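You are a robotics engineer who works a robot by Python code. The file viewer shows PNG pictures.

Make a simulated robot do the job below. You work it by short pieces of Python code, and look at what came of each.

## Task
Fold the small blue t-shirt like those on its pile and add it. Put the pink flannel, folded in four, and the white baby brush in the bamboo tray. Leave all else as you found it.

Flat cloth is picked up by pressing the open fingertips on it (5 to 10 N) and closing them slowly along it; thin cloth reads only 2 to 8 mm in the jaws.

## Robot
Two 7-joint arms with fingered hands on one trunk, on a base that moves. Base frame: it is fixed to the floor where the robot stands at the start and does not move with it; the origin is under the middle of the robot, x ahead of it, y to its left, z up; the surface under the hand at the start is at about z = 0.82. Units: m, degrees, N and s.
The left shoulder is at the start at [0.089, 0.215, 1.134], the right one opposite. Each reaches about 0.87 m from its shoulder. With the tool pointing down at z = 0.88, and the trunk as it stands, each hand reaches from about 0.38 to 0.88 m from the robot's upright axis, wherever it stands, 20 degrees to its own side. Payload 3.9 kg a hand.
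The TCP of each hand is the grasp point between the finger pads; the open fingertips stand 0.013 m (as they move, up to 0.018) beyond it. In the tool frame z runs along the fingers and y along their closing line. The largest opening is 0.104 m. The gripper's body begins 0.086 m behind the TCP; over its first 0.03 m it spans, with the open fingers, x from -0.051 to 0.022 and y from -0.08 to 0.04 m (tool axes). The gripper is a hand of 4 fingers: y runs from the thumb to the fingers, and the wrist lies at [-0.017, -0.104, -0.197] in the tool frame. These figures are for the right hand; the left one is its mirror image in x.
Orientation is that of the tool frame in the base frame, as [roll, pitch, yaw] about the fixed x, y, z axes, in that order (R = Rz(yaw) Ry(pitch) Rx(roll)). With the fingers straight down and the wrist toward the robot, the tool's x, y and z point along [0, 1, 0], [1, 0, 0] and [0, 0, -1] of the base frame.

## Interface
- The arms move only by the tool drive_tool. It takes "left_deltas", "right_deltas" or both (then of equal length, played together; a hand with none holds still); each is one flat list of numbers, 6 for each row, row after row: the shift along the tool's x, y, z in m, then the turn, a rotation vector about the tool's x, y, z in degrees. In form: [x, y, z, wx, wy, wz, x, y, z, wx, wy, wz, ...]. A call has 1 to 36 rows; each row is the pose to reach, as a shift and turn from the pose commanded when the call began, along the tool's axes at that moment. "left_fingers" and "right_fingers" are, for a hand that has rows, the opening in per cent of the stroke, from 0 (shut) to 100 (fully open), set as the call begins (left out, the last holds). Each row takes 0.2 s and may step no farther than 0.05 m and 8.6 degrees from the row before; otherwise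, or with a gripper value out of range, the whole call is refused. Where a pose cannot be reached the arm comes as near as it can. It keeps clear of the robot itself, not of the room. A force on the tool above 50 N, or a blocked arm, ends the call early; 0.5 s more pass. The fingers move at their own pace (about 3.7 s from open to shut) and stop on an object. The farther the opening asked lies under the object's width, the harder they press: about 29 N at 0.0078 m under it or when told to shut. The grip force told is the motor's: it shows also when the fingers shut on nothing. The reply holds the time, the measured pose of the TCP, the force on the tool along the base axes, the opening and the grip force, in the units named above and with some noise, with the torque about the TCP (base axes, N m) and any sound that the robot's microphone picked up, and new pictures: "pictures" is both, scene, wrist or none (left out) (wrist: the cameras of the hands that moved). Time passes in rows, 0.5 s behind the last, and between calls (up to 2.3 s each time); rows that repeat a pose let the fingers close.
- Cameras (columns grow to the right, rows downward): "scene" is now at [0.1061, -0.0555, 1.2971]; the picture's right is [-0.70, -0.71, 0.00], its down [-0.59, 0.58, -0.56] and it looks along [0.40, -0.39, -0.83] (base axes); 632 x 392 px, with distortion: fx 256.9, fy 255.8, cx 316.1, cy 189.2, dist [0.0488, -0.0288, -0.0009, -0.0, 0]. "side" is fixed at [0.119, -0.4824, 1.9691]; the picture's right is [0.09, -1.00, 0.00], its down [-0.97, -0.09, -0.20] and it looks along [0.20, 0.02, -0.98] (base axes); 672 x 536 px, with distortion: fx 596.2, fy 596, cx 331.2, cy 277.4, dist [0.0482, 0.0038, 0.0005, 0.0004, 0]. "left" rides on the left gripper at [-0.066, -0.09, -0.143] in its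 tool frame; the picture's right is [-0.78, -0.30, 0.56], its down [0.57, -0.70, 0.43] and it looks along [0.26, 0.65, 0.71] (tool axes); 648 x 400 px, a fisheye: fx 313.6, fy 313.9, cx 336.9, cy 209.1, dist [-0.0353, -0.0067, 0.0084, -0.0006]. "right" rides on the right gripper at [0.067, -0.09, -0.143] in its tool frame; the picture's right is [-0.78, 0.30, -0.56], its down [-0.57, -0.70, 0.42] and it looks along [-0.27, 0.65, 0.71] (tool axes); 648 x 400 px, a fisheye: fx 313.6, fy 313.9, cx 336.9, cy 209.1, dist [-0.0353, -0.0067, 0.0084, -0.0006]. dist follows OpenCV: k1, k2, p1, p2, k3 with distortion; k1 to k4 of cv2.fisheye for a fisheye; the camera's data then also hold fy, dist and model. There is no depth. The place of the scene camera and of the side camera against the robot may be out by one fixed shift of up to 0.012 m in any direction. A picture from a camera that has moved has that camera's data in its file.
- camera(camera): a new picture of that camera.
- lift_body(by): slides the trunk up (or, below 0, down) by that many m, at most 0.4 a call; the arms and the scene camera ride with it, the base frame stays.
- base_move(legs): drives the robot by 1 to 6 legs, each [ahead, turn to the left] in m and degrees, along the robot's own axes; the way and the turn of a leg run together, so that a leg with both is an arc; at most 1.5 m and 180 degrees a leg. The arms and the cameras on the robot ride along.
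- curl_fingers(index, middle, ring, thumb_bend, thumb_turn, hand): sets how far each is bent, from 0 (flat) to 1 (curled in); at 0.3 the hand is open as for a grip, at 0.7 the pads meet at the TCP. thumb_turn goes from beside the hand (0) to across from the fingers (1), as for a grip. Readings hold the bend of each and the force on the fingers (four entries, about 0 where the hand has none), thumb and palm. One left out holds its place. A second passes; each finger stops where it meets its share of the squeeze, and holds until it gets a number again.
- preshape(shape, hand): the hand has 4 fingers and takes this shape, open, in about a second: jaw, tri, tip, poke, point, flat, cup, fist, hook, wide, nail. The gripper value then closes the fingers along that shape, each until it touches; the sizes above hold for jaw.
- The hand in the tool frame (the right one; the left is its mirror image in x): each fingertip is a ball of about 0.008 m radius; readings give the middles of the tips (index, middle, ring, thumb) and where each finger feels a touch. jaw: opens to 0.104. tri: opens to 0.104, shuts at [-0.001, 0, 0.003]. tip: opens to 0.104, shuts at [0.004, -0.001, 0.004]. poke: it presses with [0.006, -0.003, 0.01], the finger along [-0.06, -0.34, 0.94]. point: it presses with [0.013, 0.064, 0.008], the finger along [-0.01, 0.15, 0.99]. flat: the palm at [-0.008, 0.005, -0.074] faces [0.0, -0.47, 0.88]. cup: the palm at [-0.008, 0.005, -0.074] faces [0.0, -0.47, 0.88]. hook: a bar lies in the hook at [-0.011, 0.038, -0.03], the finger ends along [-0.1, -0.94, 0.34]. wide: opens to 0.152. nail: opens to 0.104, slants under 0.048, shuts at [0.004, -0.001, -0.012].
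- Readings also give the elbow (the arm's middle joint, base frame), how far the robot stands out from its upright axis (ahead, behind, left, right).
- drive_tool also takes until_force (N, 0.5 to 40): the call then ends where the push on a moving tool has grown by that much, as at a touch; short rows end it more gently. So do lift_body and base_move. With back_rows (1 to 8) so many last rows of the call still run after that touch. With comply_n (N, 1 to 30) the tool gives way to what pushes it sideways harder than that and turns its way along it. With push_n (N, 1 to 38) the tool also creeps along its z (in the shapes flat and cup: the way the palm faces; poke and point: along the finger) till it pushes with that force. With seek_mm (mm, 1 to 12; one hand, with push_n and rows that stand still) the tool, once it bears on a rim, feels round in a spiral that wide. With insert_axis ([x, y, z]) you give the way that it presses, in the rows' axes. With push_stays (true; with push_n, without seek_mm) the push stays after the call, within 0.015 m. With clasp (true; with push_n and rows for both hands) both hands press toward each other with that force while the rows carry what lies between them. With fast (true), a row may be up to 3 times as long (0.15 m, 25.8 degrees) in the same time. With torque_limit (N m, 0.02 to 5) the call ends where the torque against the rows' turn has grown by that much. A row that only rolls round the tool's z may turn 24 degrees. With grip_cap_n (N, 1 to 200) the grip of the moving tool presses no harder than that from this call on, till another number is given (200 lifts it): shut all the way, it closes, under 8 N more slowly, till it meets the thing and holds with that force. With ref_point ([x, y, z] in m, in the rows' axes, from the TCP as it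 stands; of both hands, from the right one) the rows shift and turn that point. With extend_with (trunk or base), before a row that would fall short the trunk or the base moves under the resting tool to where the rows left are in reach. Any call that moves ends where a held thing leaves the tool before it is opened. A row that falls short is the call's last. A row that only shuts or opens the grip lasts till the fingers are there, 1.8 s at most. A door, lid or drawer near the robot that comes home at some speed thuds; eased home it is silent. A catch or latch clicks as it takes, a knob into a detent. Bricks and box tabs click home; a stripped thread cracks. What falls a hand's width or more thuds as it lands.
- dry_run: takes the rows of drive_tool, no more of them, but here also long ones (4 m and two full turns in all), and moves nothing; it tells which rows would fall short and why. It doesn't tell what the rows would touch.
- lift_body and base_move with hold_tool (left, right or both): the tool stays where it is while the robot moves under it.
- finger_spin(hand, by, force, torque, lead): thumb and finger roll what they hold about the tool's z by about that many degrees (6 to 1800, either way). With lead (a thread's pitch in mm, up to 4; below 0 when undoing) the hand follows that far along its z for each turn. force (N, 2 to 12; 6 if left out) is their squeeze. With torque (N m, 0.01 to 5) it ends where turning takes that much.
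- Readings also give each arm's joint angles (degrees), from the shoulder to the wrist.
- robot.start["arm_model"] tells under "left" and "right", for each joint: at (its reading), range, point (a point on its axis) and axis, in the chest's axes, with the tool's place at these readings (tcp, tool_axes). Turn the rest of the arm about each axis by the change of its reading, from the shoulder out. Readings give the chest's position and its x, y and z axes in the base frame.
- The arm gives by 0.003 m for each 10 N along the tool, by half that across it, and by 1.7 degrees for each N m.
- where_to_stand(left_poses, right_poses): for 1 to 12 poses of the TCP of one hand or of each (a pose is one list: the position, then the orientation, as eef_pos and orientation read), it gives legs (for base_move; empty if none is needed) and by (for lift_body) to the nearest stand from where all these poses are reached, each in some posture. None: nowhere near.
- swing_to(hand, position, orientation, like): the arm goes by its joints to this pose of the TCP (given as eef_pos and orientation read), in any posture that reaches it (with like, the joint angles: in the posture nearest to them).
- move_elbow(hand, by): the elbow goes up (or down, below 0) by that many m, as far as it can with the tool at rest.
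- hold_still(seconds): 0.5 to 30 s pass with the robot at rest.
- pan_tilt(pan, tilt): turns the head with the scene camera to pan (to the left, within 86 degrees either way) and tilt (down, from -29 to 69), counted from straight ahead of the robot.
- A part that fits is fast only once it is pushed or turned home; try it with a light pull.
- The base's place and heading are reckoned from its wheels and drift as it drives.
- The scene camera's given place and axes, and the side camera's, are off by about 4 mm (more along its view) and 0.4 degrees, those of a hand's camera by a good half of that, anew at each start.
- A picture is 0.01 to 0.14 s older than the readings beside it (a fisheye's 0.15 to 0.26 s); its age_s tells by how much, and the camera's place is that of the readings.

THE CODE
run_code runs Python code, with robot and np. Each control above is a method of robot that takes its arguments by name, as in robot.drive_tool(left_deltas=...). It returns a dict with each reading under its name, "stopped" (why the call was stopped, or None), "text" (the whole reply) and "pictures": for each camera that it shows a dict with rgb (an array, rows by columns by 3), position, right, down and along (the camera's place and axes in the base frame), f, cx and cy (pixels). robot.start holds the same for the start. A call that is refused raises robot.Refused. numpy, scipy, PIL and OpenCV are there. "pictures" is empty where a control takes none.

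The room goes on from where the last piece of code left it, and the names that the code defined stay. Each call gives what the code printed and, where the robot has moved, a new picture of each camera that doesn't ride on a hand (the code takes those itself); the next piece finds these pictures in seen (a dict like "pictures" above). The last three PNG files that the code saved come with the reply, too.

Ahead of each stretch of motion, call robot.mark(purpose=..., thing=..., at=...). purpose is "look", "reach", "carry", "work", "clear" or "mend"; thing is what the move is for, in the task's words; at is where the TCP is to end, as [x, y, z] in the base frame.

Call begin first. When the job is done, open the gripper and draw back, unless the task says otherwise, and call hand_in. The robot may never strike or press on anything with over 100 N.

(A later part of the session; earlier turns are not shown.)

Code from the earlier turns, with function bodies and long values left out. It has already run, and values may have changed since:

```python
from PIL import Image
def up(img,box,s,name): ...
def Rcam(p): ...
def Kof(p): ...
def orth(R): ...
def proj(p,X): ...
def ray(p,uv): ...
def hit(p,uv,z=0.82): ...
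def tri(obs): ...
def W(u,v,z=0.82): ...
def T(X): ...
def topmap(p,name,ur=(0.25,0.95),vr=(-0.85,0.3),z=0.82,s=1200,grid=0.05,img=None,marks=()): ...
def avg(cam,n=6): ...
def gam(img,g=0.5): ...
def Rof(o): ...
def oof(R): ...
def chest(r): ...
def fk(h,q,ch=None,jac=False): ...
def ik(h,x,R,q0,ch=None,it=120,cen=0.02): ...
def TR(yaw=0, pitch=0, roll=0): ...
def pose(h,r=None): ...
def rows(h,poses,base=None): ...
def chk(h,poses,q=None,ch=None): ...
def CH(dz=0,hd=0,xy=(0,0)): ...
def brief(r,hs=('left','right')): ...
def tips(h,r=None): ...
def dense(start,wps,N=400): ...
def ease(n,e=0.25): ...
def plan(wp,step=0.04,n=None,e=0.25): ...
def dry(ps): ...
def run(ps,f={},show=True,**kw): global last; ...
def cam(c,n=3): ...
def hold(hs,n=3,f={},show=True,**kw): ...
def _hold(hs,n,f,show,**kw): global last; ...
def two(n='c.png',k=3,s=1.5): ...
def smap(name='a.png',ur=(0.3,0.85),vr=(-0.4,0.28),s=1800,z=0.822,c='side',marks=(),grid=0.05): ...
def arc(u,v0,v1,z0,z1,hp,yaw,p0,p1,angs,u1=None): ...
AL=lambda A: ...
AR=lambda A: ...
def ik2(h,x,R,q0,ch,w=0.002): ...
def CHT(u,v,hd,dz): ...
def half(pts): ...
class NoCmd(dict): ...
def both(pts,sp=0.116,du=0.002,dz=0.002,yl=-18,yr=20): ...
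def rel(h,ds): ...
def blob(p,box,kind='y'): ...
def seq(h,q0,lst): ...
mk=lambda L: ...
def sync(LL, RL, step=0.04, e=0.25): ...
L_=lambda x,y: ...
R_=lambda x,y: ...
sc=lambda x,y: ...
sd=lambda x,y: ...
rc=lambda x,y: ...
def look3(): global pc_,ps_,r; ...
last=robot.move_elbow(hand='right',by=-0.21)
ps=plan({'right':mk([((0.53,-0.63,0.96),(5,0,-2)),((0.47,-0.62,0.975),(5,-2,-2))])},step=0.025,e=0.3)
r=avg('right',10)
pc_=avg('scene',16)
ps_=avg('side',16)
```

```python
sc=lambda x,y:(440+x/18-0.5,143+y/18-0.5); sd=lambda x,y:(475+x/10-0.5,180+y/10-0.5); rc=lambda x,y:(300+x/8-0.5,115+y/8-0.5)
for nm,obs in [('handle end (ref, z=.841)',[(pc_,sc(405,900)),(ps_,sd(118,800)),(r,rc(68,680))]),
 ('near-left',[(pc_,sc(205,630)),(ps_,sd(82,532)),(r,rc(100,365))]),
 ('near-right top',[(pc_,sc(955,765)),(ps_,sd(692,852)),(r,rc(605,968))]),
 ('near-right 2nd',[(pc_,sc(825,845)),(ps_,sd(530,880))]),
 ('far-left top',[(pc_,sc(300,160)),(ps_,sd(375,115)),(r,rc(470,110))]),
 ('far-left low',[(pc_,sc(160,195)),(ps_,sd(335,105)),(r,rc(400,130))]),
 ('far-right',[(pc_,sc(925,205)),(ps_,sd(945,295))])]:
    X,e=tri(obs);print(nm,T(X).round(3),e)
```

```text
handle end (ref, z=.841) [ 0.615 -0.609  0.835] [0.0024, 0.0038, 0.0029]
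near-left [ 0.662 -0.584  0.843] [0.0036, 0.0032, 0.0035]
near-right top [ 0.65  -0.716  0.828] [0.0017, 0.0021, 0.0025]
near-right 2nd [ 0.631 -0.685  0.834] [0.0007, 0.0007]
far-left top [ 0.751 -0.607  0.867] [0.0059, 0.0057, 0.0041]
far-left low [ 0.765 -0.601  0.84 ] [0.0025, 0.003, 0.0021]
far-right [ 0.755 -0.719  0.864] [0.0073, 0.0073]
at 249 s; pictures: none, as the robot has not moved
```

```python
print('chair base',T(hit(r,(480,375),0.03)).round(2),T(hit(r,(515,385),0.03)).round(2),T(hit(pc_,(628,205),0.1)).round(2))
Image.fromarray(gam(r['rgb'],0.6)).resize((1296,800),Image.BICUBIC).save('c.png')
ch=chest(last)
RL=[((0.54,-0.74,0.975),(12,12,0)),((0.65,-0.845,0.94),(18,28,0)),((0.715,-0.868,0.895),(20,38,0))]
q=seq('right',np.array(last['right_joint angles']),RL)
x,R,P=fk('right',q,ch);print([T(p).round(2) for p in P],'cam',T(x+R@np.array([0.067,-0.09,-0.143])).round(3))
ps=plan({'right':mk(RL)},step=0.04,e=0.3);print(len(ps['right']));dry(ps)
import glob,os;print(sorted(glob.glob('*.png')))
```

```text
chair base [[ 1.09 -2.34  0.03]] [[ 1.2  -2.96  0.03]] [[ 1.03 -2.08  0.1 ]]
right (0.54, -0.74, 0.975) (12, 12, 0) [ -6.  68.  -2.  95.  87. -38. -26.] err 0.0000 0.0 elb [ 0.07 -0.68  1.21]
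right (0.65, -0.845, 0.94) (18, 28, 0) [ 42.  47.  17.  21.  90. -61. -89.] err 0.0225 2.9 elb [ 0.27 -0.63  1.21]
right (0.715, -0.868, 0.895) (20, 38, 0) [ 41.  41.  28.  21.  89. -56. -98.] err 0.0838 10.0 elb [ 0.28 -0.61  1.2 ]
[array([ 0.11, -0.34,  1.32]), array([ 0.12, -0.41,  1.33]), array([ 0.16, -0.47,  1.28]), array([ 0.28, -0.61,  1.2 ]), array([ 0.34, -0.69,  1.14]), array([ 0.48, -0.86,  1.04]), array([ 0.53, -0.85,  1.02])] cam [ 0.501 -0.771  0.993]
13
dry: right hand would fall short: row 9, 10, 11, 12, 13 (row 9: the arm is stretched; short by 0.018 m and 2.0 degrees; no clear posture reaches the last pose from here; it does with the base 0.2 m ahead and 0.0 to the left and the trunk moved by -0.15; with extend_with the robot looks for a place from which the rows are in reach)
['a.png', 'b.png', 'c.png', 'left.png', 'right.png']
at 249 s; pictures: scene, side, c.png
```

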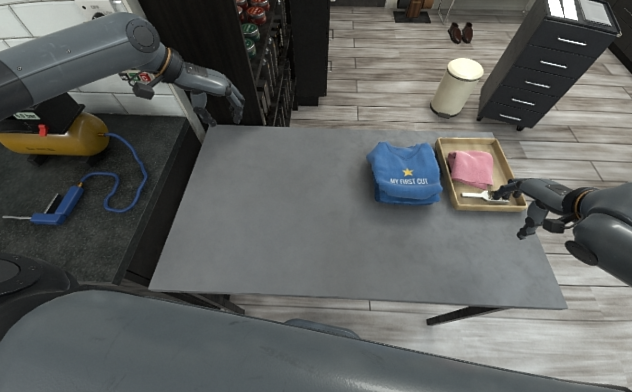

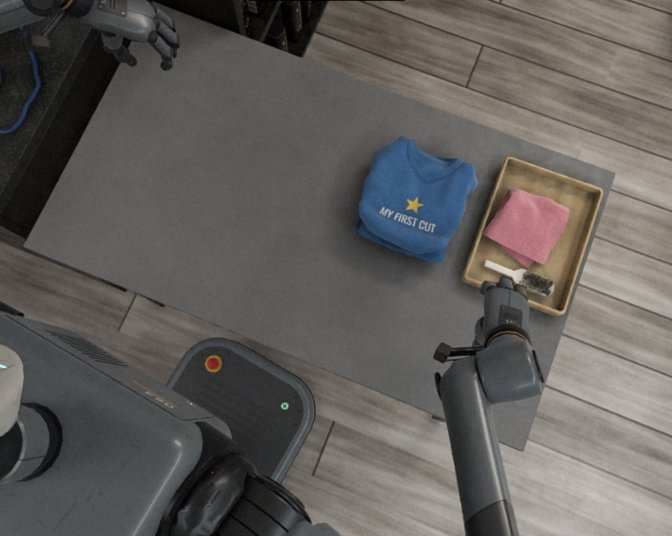

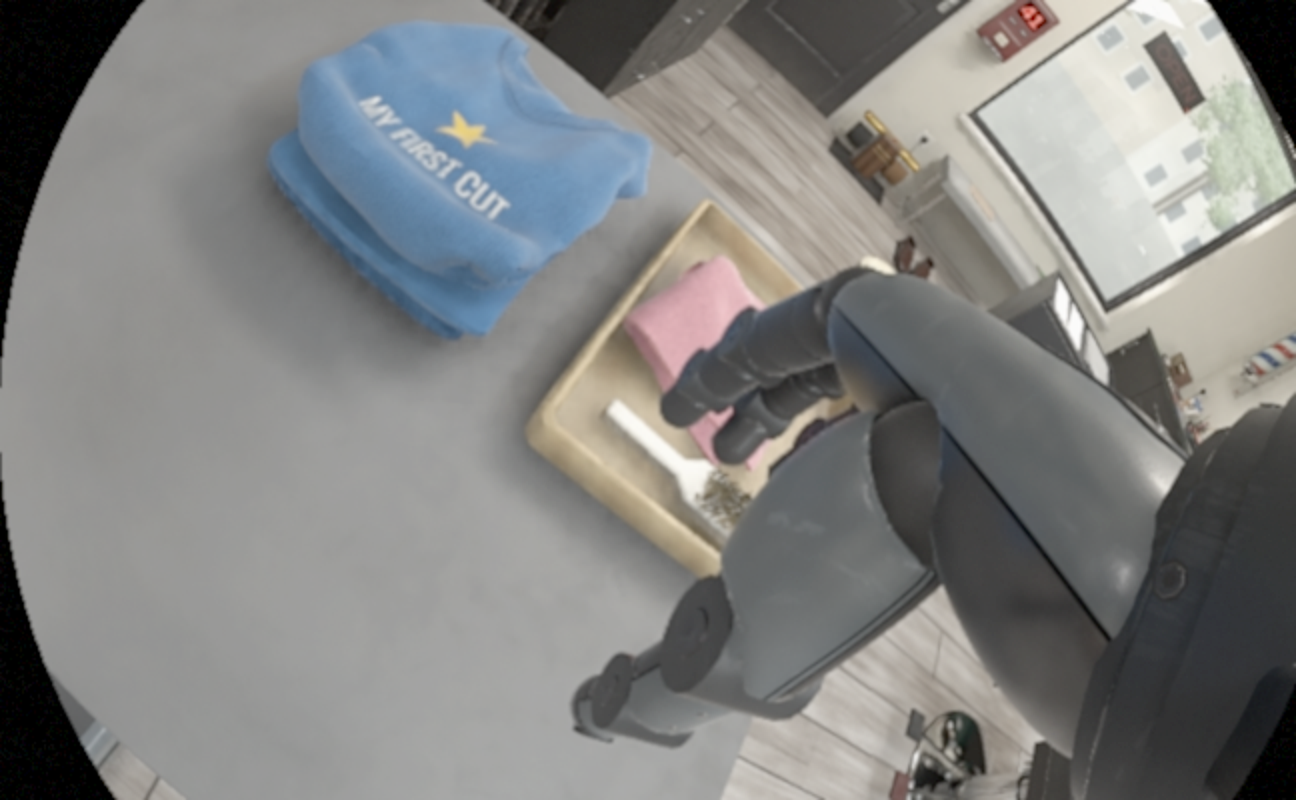

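```python
RL=[((0.52,-0.75,0.995),(8,14,0)),((0.595,-0.875,1.005),(10,30,0))]
q=seq('right',np.array(last['right_joint angles']),RL)
ps=plan({'right':mk(RL)},step=0.04,e=0.3);print(len(ps['right']))
if dry(ps):
    robot.mark(purpose="look",thing="pink flannel: its open edges",at=list(map(float,W(0.595,-0.875,0.885))))
    run(ps)
    last=robot.lift_body(by=-0.12);brief(last)
    r=avg('right',10);Image.fromarray(gam(r['rgb'],0.8)).resize((1296,800),Image.BICUBIC).save('c.png')
    c=proj(r,W(0.70,-0.68,0.845).reshape(1,3))[0].astype(int);print(c)
    up(gam(r['rgb'],0.7),(max(0,c[0]-80),max(0,c[1]-65),c[0]+80,min(400,c[1]+65)),7,'b.png')
```

```text
right (0.52, -0.75, 0.995) (8, 14, 0) [-15.  71.   4. 101.  86. -33. -21.] err 0.0000 0.0 elb [ 0.05 -0.68  1.23]
right (0.595, -0.875, 1.005) (10, 30, 0) [ 23.  54.  13.  47. 102. -57. -71.] err 0.0001 0.0 elb [ 0.19 -0.66  1.19]
10
dry: every row is in reach
t 251.6 stopped: None chest z 1.3243
  right T [ 0.5955 -0.8754  1.0039] ori [150.3, -0.3, 83.3] F [-0.8, 0.6, 0.8] w 0.0835 gf 0.1 ff [0.0, 0.1, 0.0, 0.1, 0.1, 0.0] q [ 24.  60.   2.  44. 115. -53. -74.] elb [ 0.19 -0.67  1.21]
   | right joints allow a turn about the tool's z of: [20.0, -10.0]
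t 253.7 stopped: None chest z 1.2047
  left T [0.6496 0.0494 0.9562] ori [179.7, 0.1, 7.3] F [0.4, -0.2, 0.1] w 0.0384 gf 0.0 ff [0.0, 0.0, 0.1, 0.0, 0.0, 0.0] q [ 36.  86. -40. 108. 110. -53. -37.] elb [0.3  0.29 1.21]
  right T [ 0.5946 -0.8754  0.8844] ori [149.9, -0.3, 83.3] F [-0.7, 0.7, 0.9] w 0.0835 gf 0.0 ff [0.0, 0.0, 0.1, 0.1, 0.1, 0.1] q [ 23.  60.   2.  44. 116. -53. -75.] elb [ 0.19 -0.67  1.09]
[172 119]
at 254 s; pictures: scene, side, c.png, b.png
```

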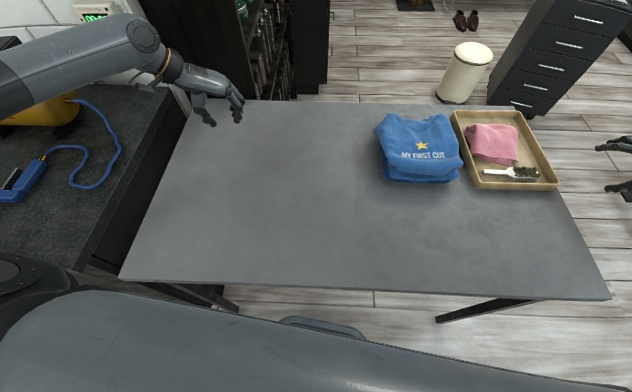

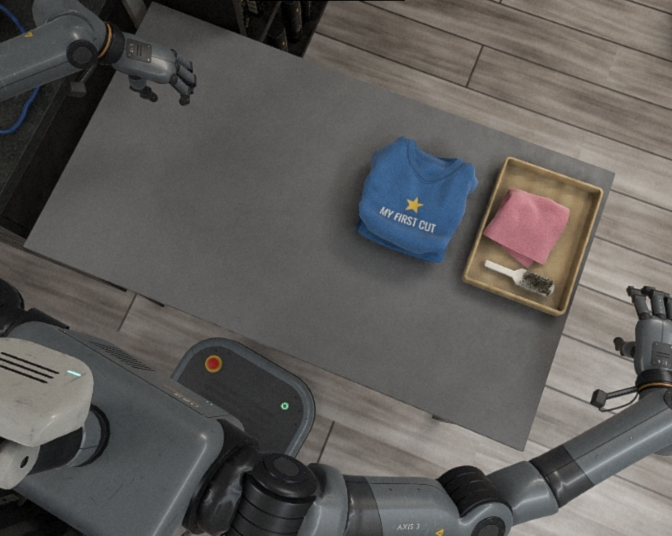

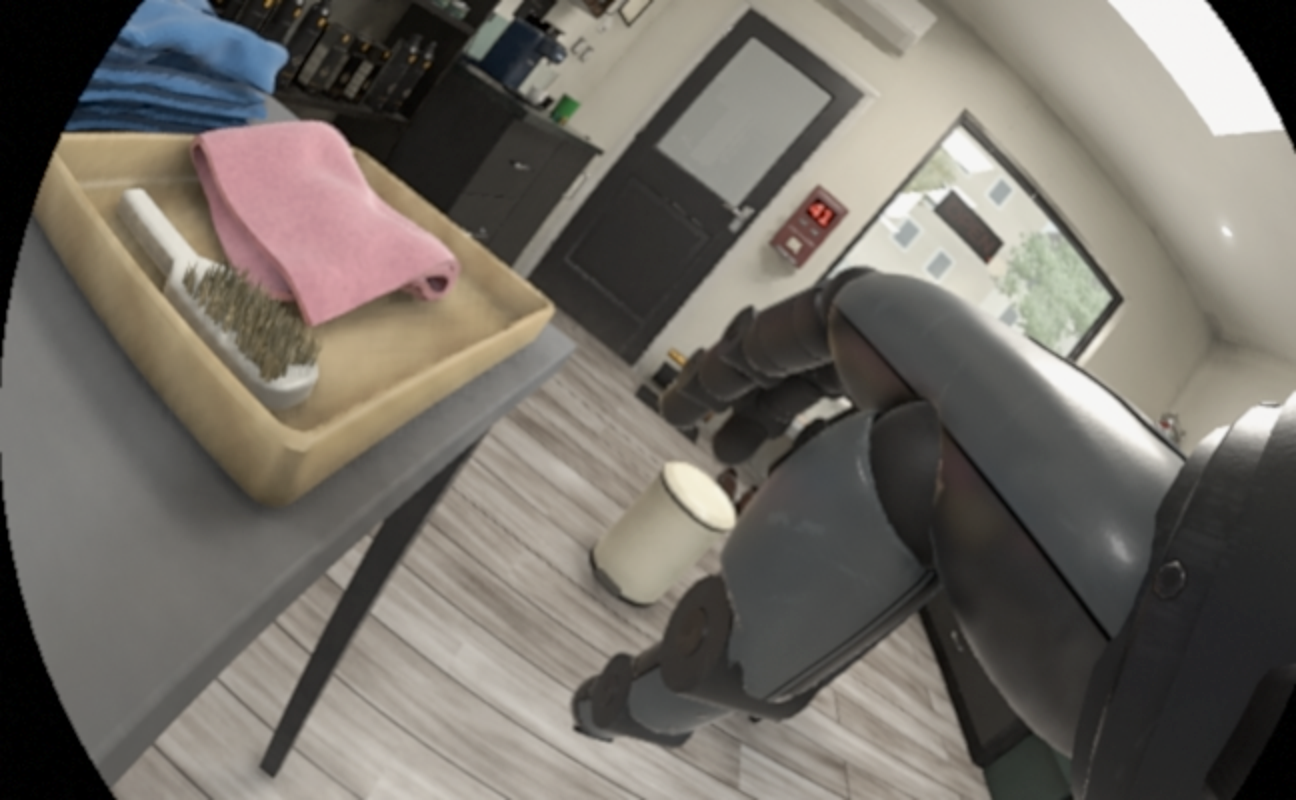

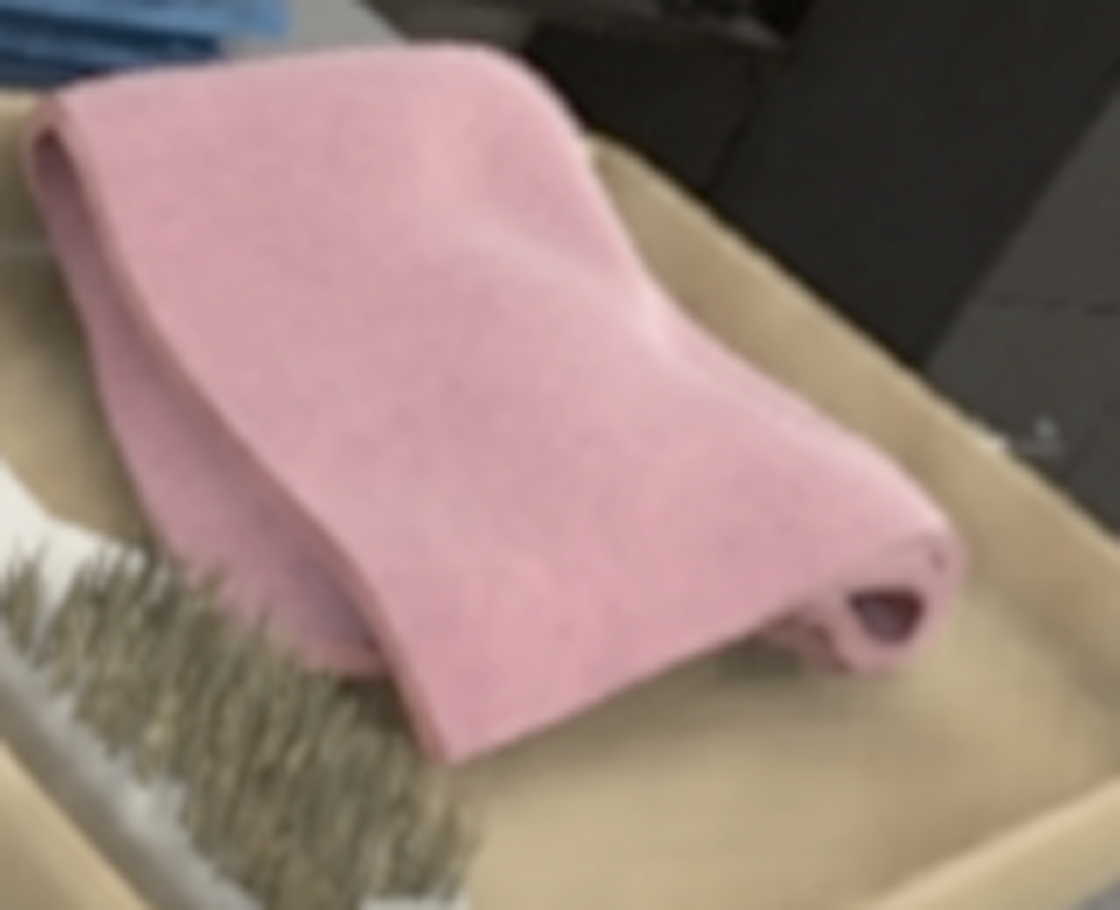

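```python
zc=lambda x,y:(92+x/7-0.5,54+y/7-0.5)
for nm,p_,z in [('loop bottom',(865,672),0.829),('lower edge a',(810,660),0.829),('lower edge b',(765,638),0.829),('top corner',(452,765),0.834),('top edge mid',(650,682),0.84),('2nd corner',(335,672),0.832),('2nd near edge',(160,545),0.834),('2nd near edge',(100,400),0.838)]:
    print(nm,T(hit(r,zc(*p_),z)).round(3))
print(T(r['position']))
r=avg('right',24)
g=np.clip((r['rgb']/255.)**0.6*255,0,255).astype(np.uint8)
up(g,(150,115,235,170),14,'b.png');up(g,(85,55,160,160),10,'a.png')
topmap(r,'c.png',ur=(0.6,0.82),vr=(-0.78,-0.54),z=0.829,s=4200,grid=0.02,img=g)
```

```text
loop bottom [[ 0.752 -0.72   0.829]]
lower edge a [[ 0.741 -0.715  0.829]]
lower edge b [[ 0.736 -0.708  0.829]]
top corner [[ 0.638 -0.721  0.834]]
top edge mid [[ 0.676 -0.722  0.84 ]]
2nd corner [[ 0.637 -0.699  0.832]]
2nd near edge [[ 0.626 -0.672  0.834]]
2nd near edge [[ 0.632 -0.645  0.838]]
[ 0.4344 -0.8357  0.9635]
at 254 s; pictures: b.png, a.png, c.png
```

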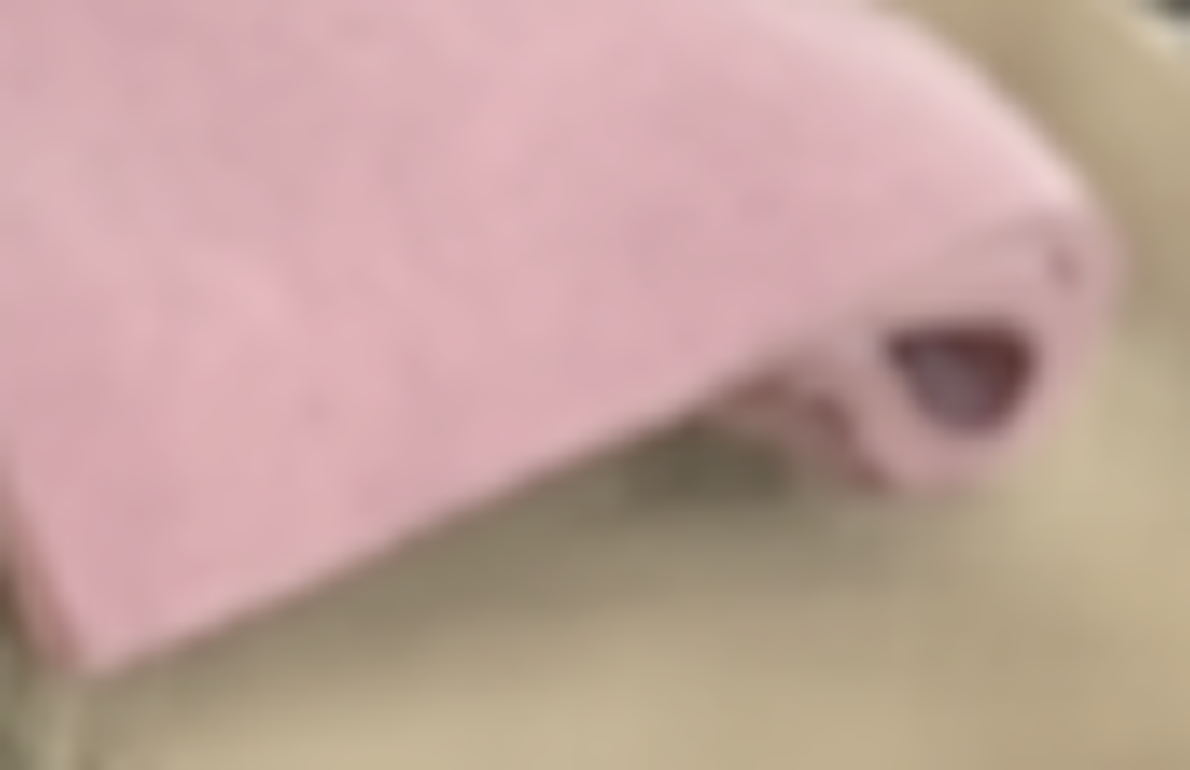

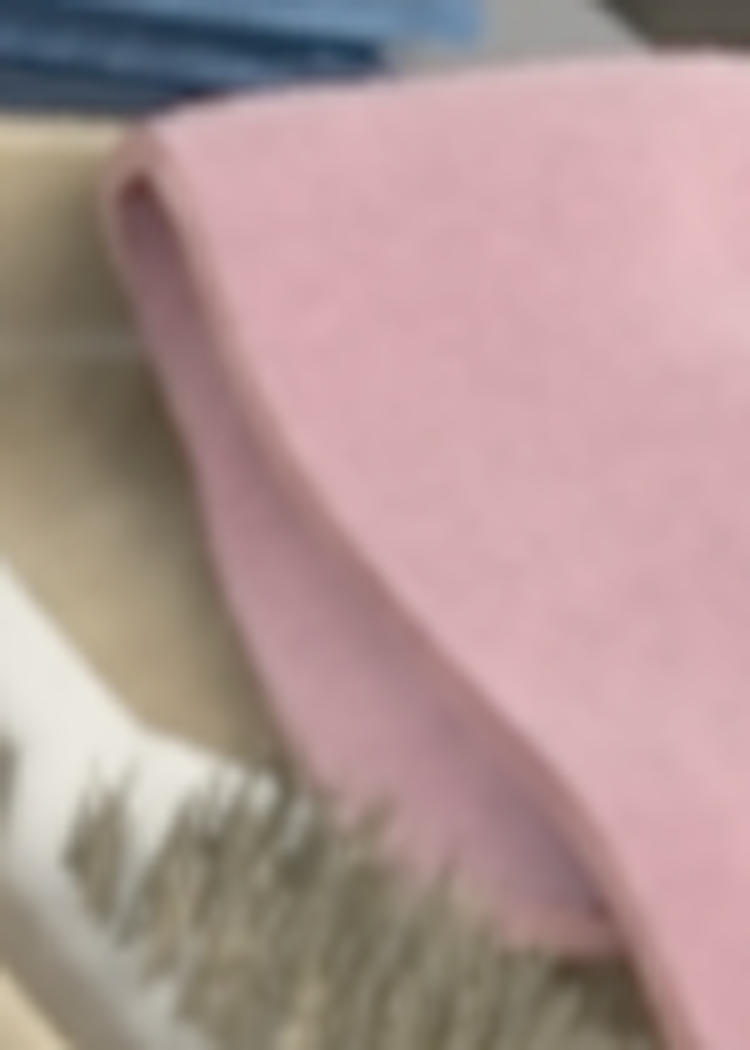

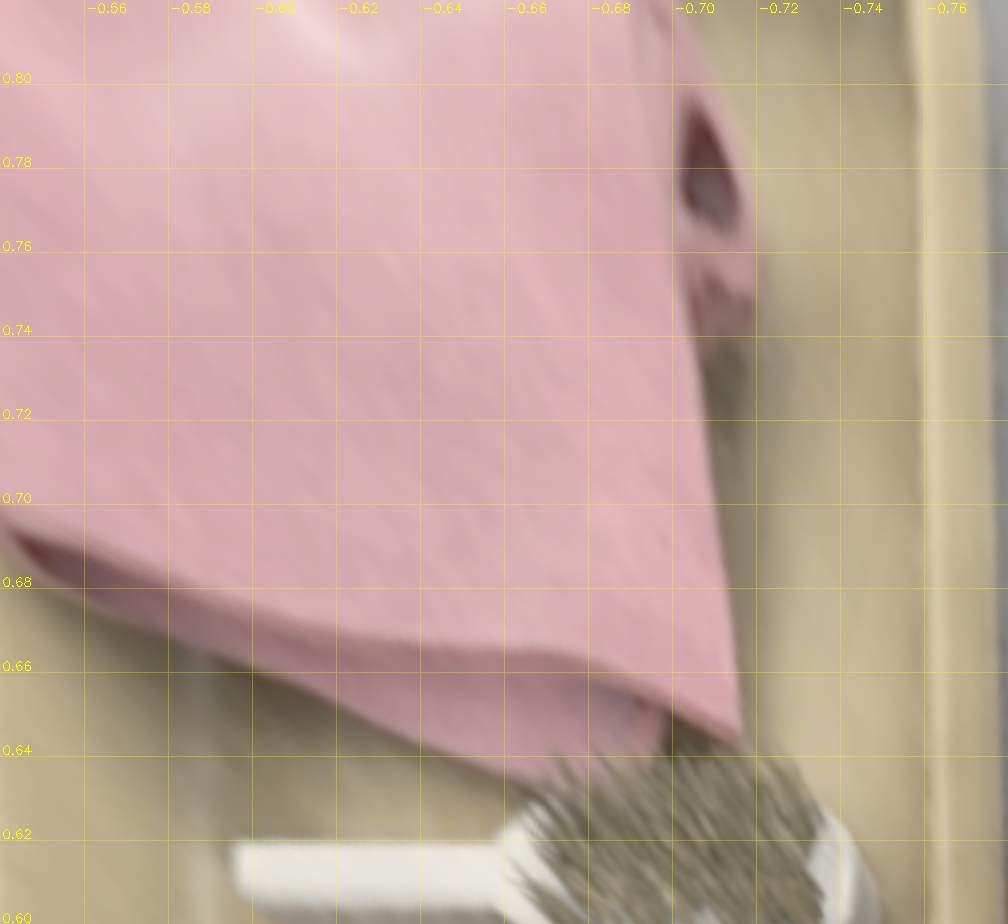

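```python
robot.mark(purpose="mend",thing="pink flannel: redo its second fold",at=list(map(float,W(0.678,-0.654,0.885))))
ch=chest(last)
RL=[((0.62,-0.80,0.93),(4,20,0)),((0.668,-0.69,0.92),(-5,7,0)),((0.678,-0.654,0.885),(-7,3,0))]
fut=[((0.678,-0.654,0.84),(-7,3,0)),((0.71,-0.66,0.95),(-4,5,0)),((0.68,-0.67,1.09),(0,10,0)),((0.77,-0.67,0.98),(0,15,0)),((0.835,-0.67,0.93),(0,20,0)),((0.70,-0.67,0.845),(0,0,0))]
seq('right',np.array(last['right_joint angles']),RL+fut)
ps=plan({'right':mk(RL)},step=0.03,e=0.3);print(len(ps['right']))
if dry({'right':ps['right']+mk(fut)}): run(ps,{'right':28})
r=cam('right',4);Image.fromarray(gam(r['rgb'],0.8)).resize((1296,800),Image.BICUBIC).save('c.png')
print(np.round(tips('right'),4))
kw=dict(ur=(0.58,0.80),vr=(-0.77,-0.56),s=3200,grid=0.02,marks=tips('right'),img=gam(r['rgb'],0.8))
Image.fromarray(np.hstack([topmap(r,None,z=0.835,**kw),topmap(r,None,z=0.85,**kw)])).save('a.png')
```

```text
right (0.62, -0.8, 0.93) (4, 20, 0) [ 11.  67.  -5.  81.  87. -38. -25.] err 0.0000 0.0 elb [ 0.14 -0.68  1.1 ]
right (0.668, -0.69, 0.92) (-5, 7, 0) [ 22.  56. -17.  89.  49. -54.  15.] err 0.0000 0.0 elb [ 0.19 -0.65  1.07]
right (0.678, -0.654, 0.885) (-7, 3, 0) [ 25.  51. -22.  87.  43. -57.  21.] err 0.0000 0.0 elb [ 0.21 -0.64  1.05]
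right (0.678, -0.654, 0.84) (-7, 3, 0) [ 24.  48. -24.  82.  40. -51.  20.] err 0.0000 0.0 elb [ 0.21 -0.63  1.04]
right (0.71, -0.66, 0.95) (-4, 5, 0) [ 34.  52. -21.  83.  49. -60.  15.] err 0.0000 0.0 elb [ 0.24 -0.64  1.08]
right (0.68, -0.67, 1.09) (0, 10, 0) [ 35.  62. -10.  94.  60. -69.  12.] err 0.0000 0.0 elb [ 0.22 -0.67  1.12]
right (0.77, -0.67, 0.98) (0, 15, 0) [ 41.  48. -20.  71.  51. -50.   4.] err 0.0000 0.0 elb [ 0.28 -0.62  1.09]
right (0.835, -0.67, 0.93) (0, 20, 0) [ 54.  36. -24.  42.  58. -35. -12.] err 0.0001 0.0 elb [ 0.34 -0.56  1.1 ]
right (0.7, -0.67, 0.845) (0, 0, 0) [ 33.  47. -24.  70.  52. -53.   3.] err 0.0000 0.0 elb [ 0.25 -0.62  1.05]
12
dry: every row is in reach
t 256.4 stopped: None chest z 1.2037
  right T [ 0.6789 -0.6539  0.8843] ori [176.9, 0.0, 66.2] F [-0.1, -0.3, 0.2] w 0.0306 gf 0.0 ff [0.0, 0.0, 0.0, 0.0, 0.0, 0.0] q [ 32.  63. -38.  88.  50. -48.  31.] elb [ 0.21 -0.66  1.1 ]
   | right joints allow a turn about the tool's z of: [120.0, -70.0]
[[ 0.7019 -0.6473  0.8826]
 [ 0.6988 -0.6681  0.8821]
 [ 0.6979 -0.6871  0.8841]
 [ 0.656  -0.6516  0.8798]]
at 256 s; pictures: scene, side, c.png, a.png
```

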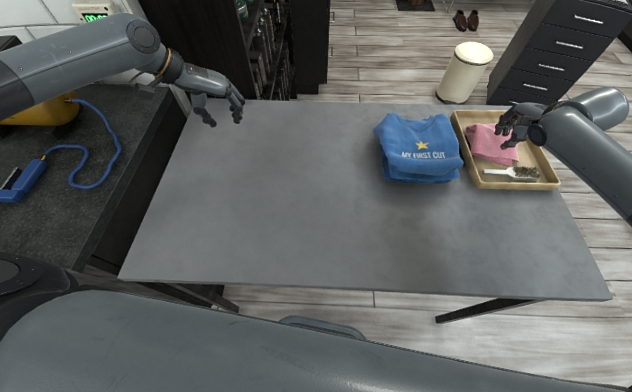

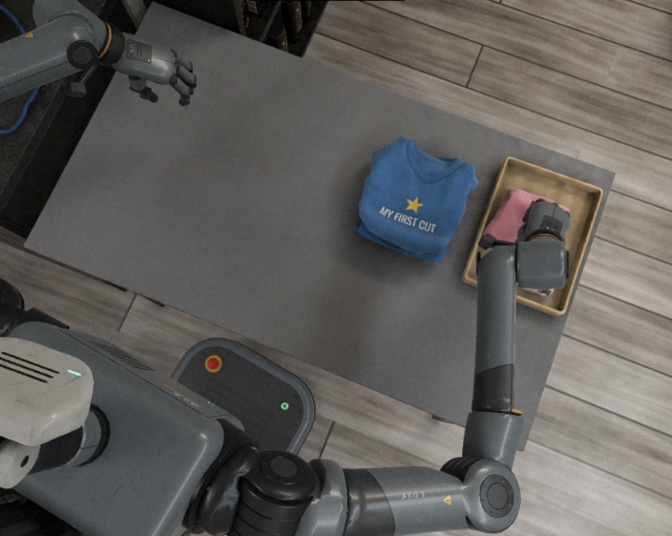

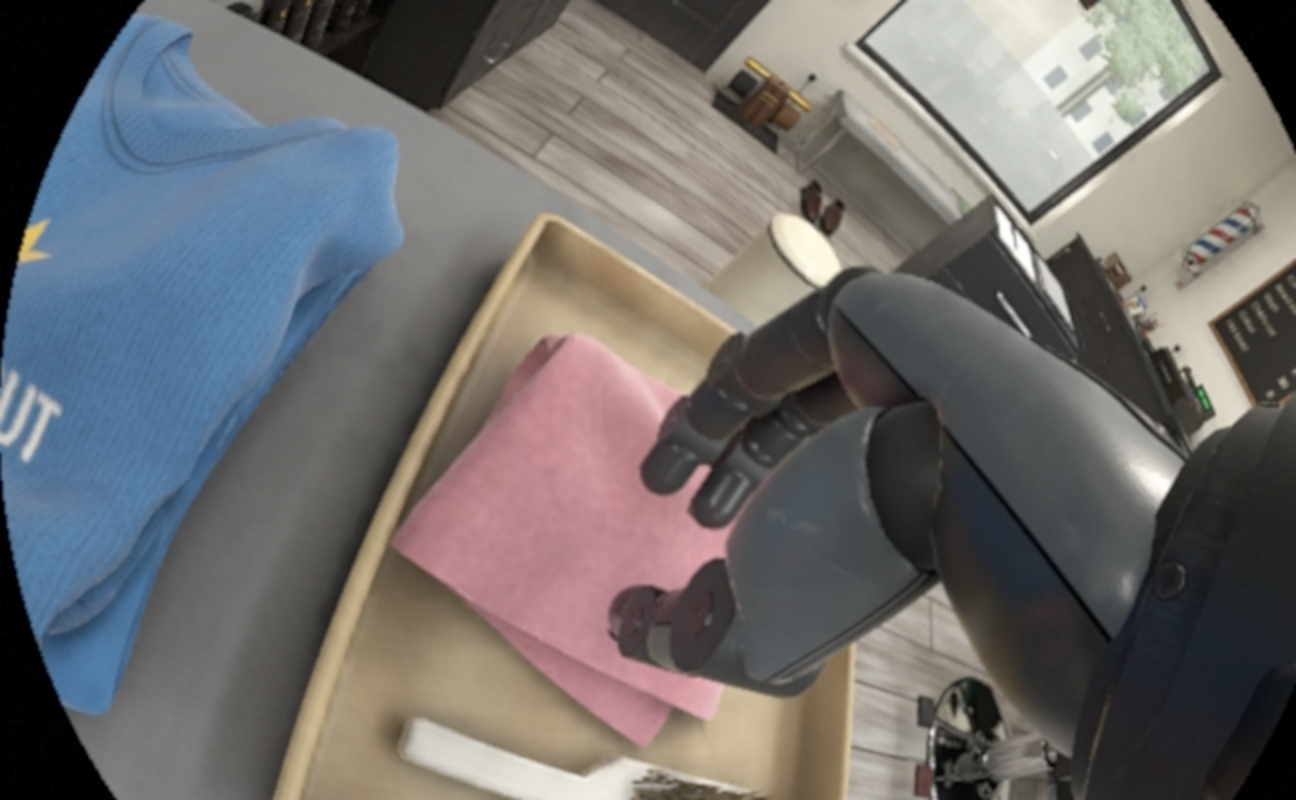

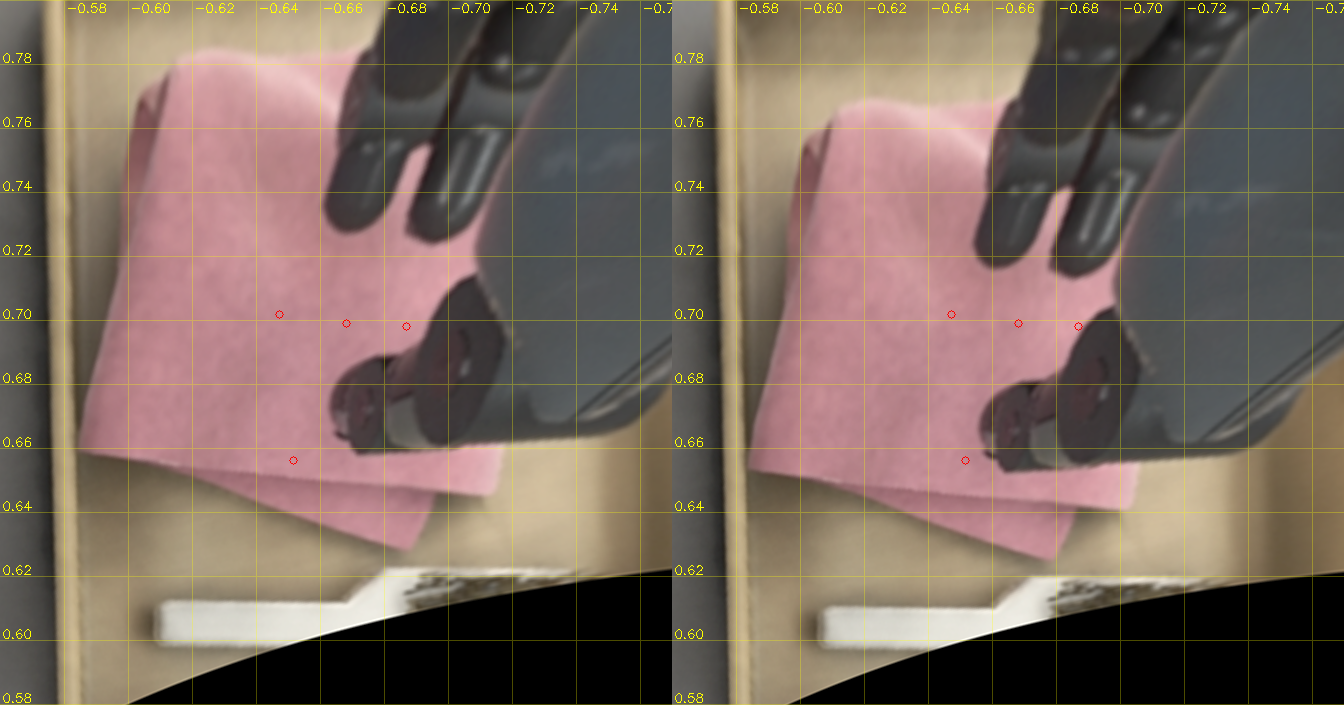

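```python
ps=plan({'right':mk([((0.677,-0.651,0.858),(-7,3,0)),((0.677,-0.651,0.844),(-7,3,0))])},step=0.011)
run(ps,until_force=5)
hold(('right',),5,push_n=7)
print(np.round(tips('right'),4))
r=cam('right',3);Image.fromarray(gam(r['rgb'],0.8)).resize((1296,800),Image.BICUBIC).save('c.png')
pc_=avg('scene',5);up(gam(pc_['rgb'],0.8),(445,100,565,195),9,'b.png')
```

```text
t 258.8 stopped: stopped in row 5 (right hand): the force on the tool changed by as much as was asked; the commanded pose now lies on the row's line, as far along as the tool got chest z 1.2037
  right T [ 0.6773 -0.6504  0.8506] ori [176.7, 0.1, 66.3] F [-0.7, -0.7, 3.5] w 0.0285 gf 0.0 ff [0.0, 0.1, 0.0, 0.0, 0.1, 0.0] q [ 30.  60. -40.  86.  46. -44.  32.] elb [ 0.21 -0.66  1.09]
   | right joints allow a turn about the tool's z of: [120.0, -70.0]
   | stopped in row 5 (right hand): the force on the tool changed by as much as was asked; the commanded pose now lies on the row's line, as far along as the tool got
t 260.3 stopped: None chest z 1.2037
  right T [ 0.6771 -0.6505  0.8483] ori [176.8, 0.1, 66.3] F [1.1, -1.1, 4.6] w 0.0294 gf 7.4 ff [0.1, 0.0, 0.0, 0.1, 0.0, 0.1] q [ 30.  60. -40.  85.  46. -44.  32.] elb [ 0.21 -0.66  1.08]
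   | left_mean force: [0.42, -0.33, 0.16]
   | right_mean force: [-0.32, -0.47, 4.68]
   | right joints allow a turn about the tool's z of: [120.0, -70.0]
[[ 0.6991 -0.6447  0.8475]
 [ 0.6955 -0.6634  0.8472]
 [ 0.6922 -0.6839  0.849 ]
 [ 0.6614 -0.6477  0.8464]]
at 260 s; pictures: scene, side, c.png, b.png
```

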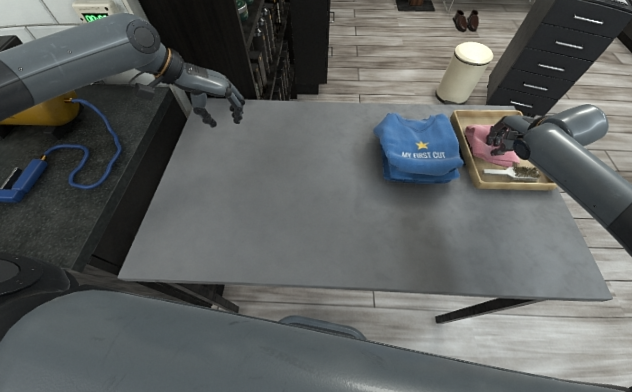

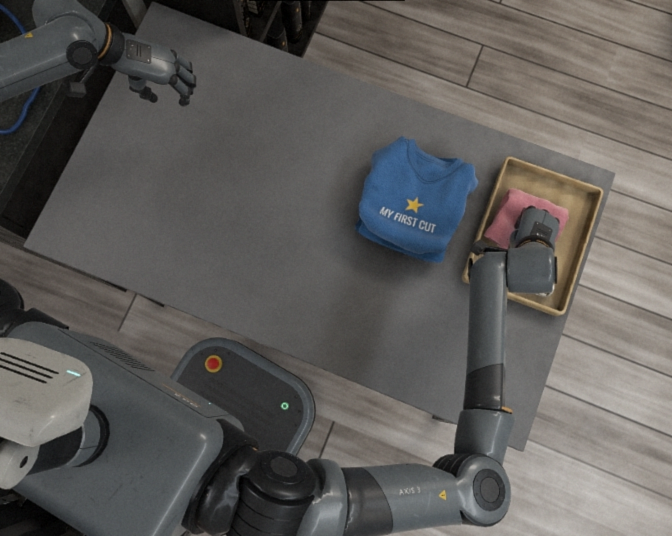

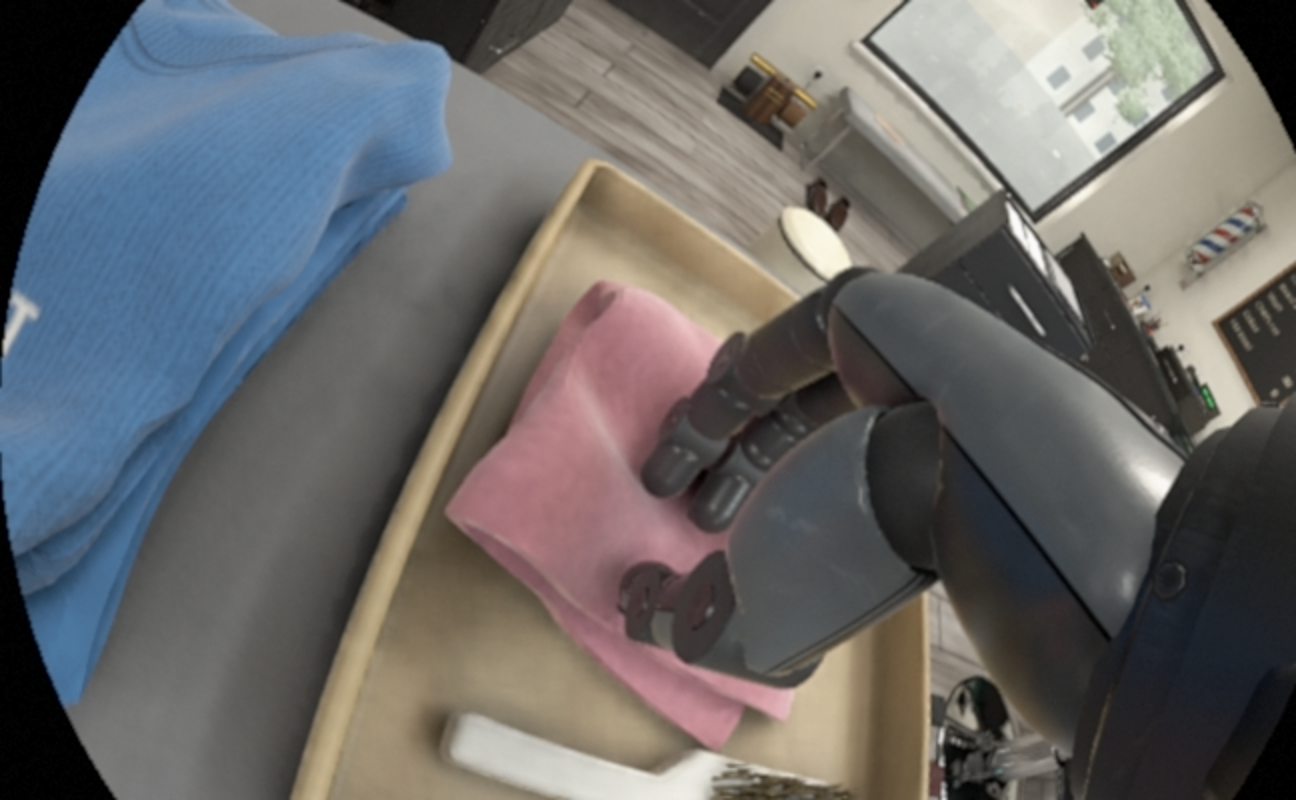

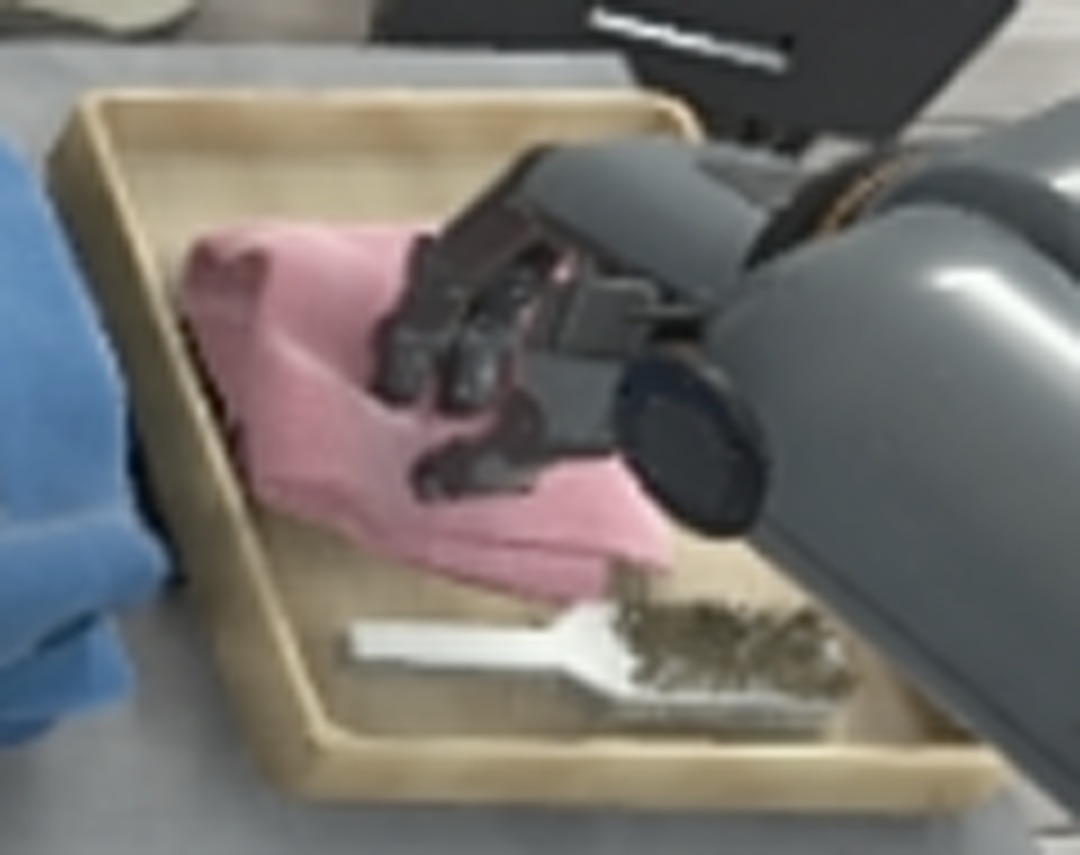

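```python
d=[0.002,0.004,0.006,0.007,0.007,0.007,0.007,0.007]
run({'right':rel('right',[(x,-0.12*x,0) for x in d])},{'right':0},push_n=7)
print(np.round(tips('right'),4),last['right_fingertips'])
r=cam('right',3);Image.fromarray(gam(r['rgb'],0.8)).resize((1296,800),Image.BICUBIC).save('c.png')
pc_=avg('scene',5);up(gam(pc_['rgb'],0.8),(445,100,565,195),9,'b.png')
```

```text
t 261.8 stopped: stopped in row 4 (right hand): the held thing left the tool; the commanded pose is now the measured one chest z 1.2037
  right T [ 0.6828 -0.6515  0.8482] ori [176.7, 0.1, 66.3] F [0.2, -0.5, 3.5] w 0.0 gf 0.1 ff [0.1, 0.0, 0.1, 0.1, 0.0, 0.1] q [ 31.  59. -40.  84.  47. -44.  31.] elb [ 0.22 -0.65  1.08]
   | right joints allow a turn about the tool's z of: [110.0, -60.0]
   | stopped in row 4 (right hand): the held thing left the tool; the commanded pose is now the measured one
[[ 0.6929 -0.6448  0.8451]
 [ 0.6898 -0.6628  0.8444]
 [ 0.6841 -0.6822  0.8471]
 [ 0.676  -0.6505  0.845 ]] [[0.0079, 0.009, 0.0036], [-0.0104, 0.0081, 0.0043], [-0.0303, 0.005, 0.0014], [0.0001, -0.007, 0.0028]]
at 262 s; pictures: scene, side, c.png, b.png
```

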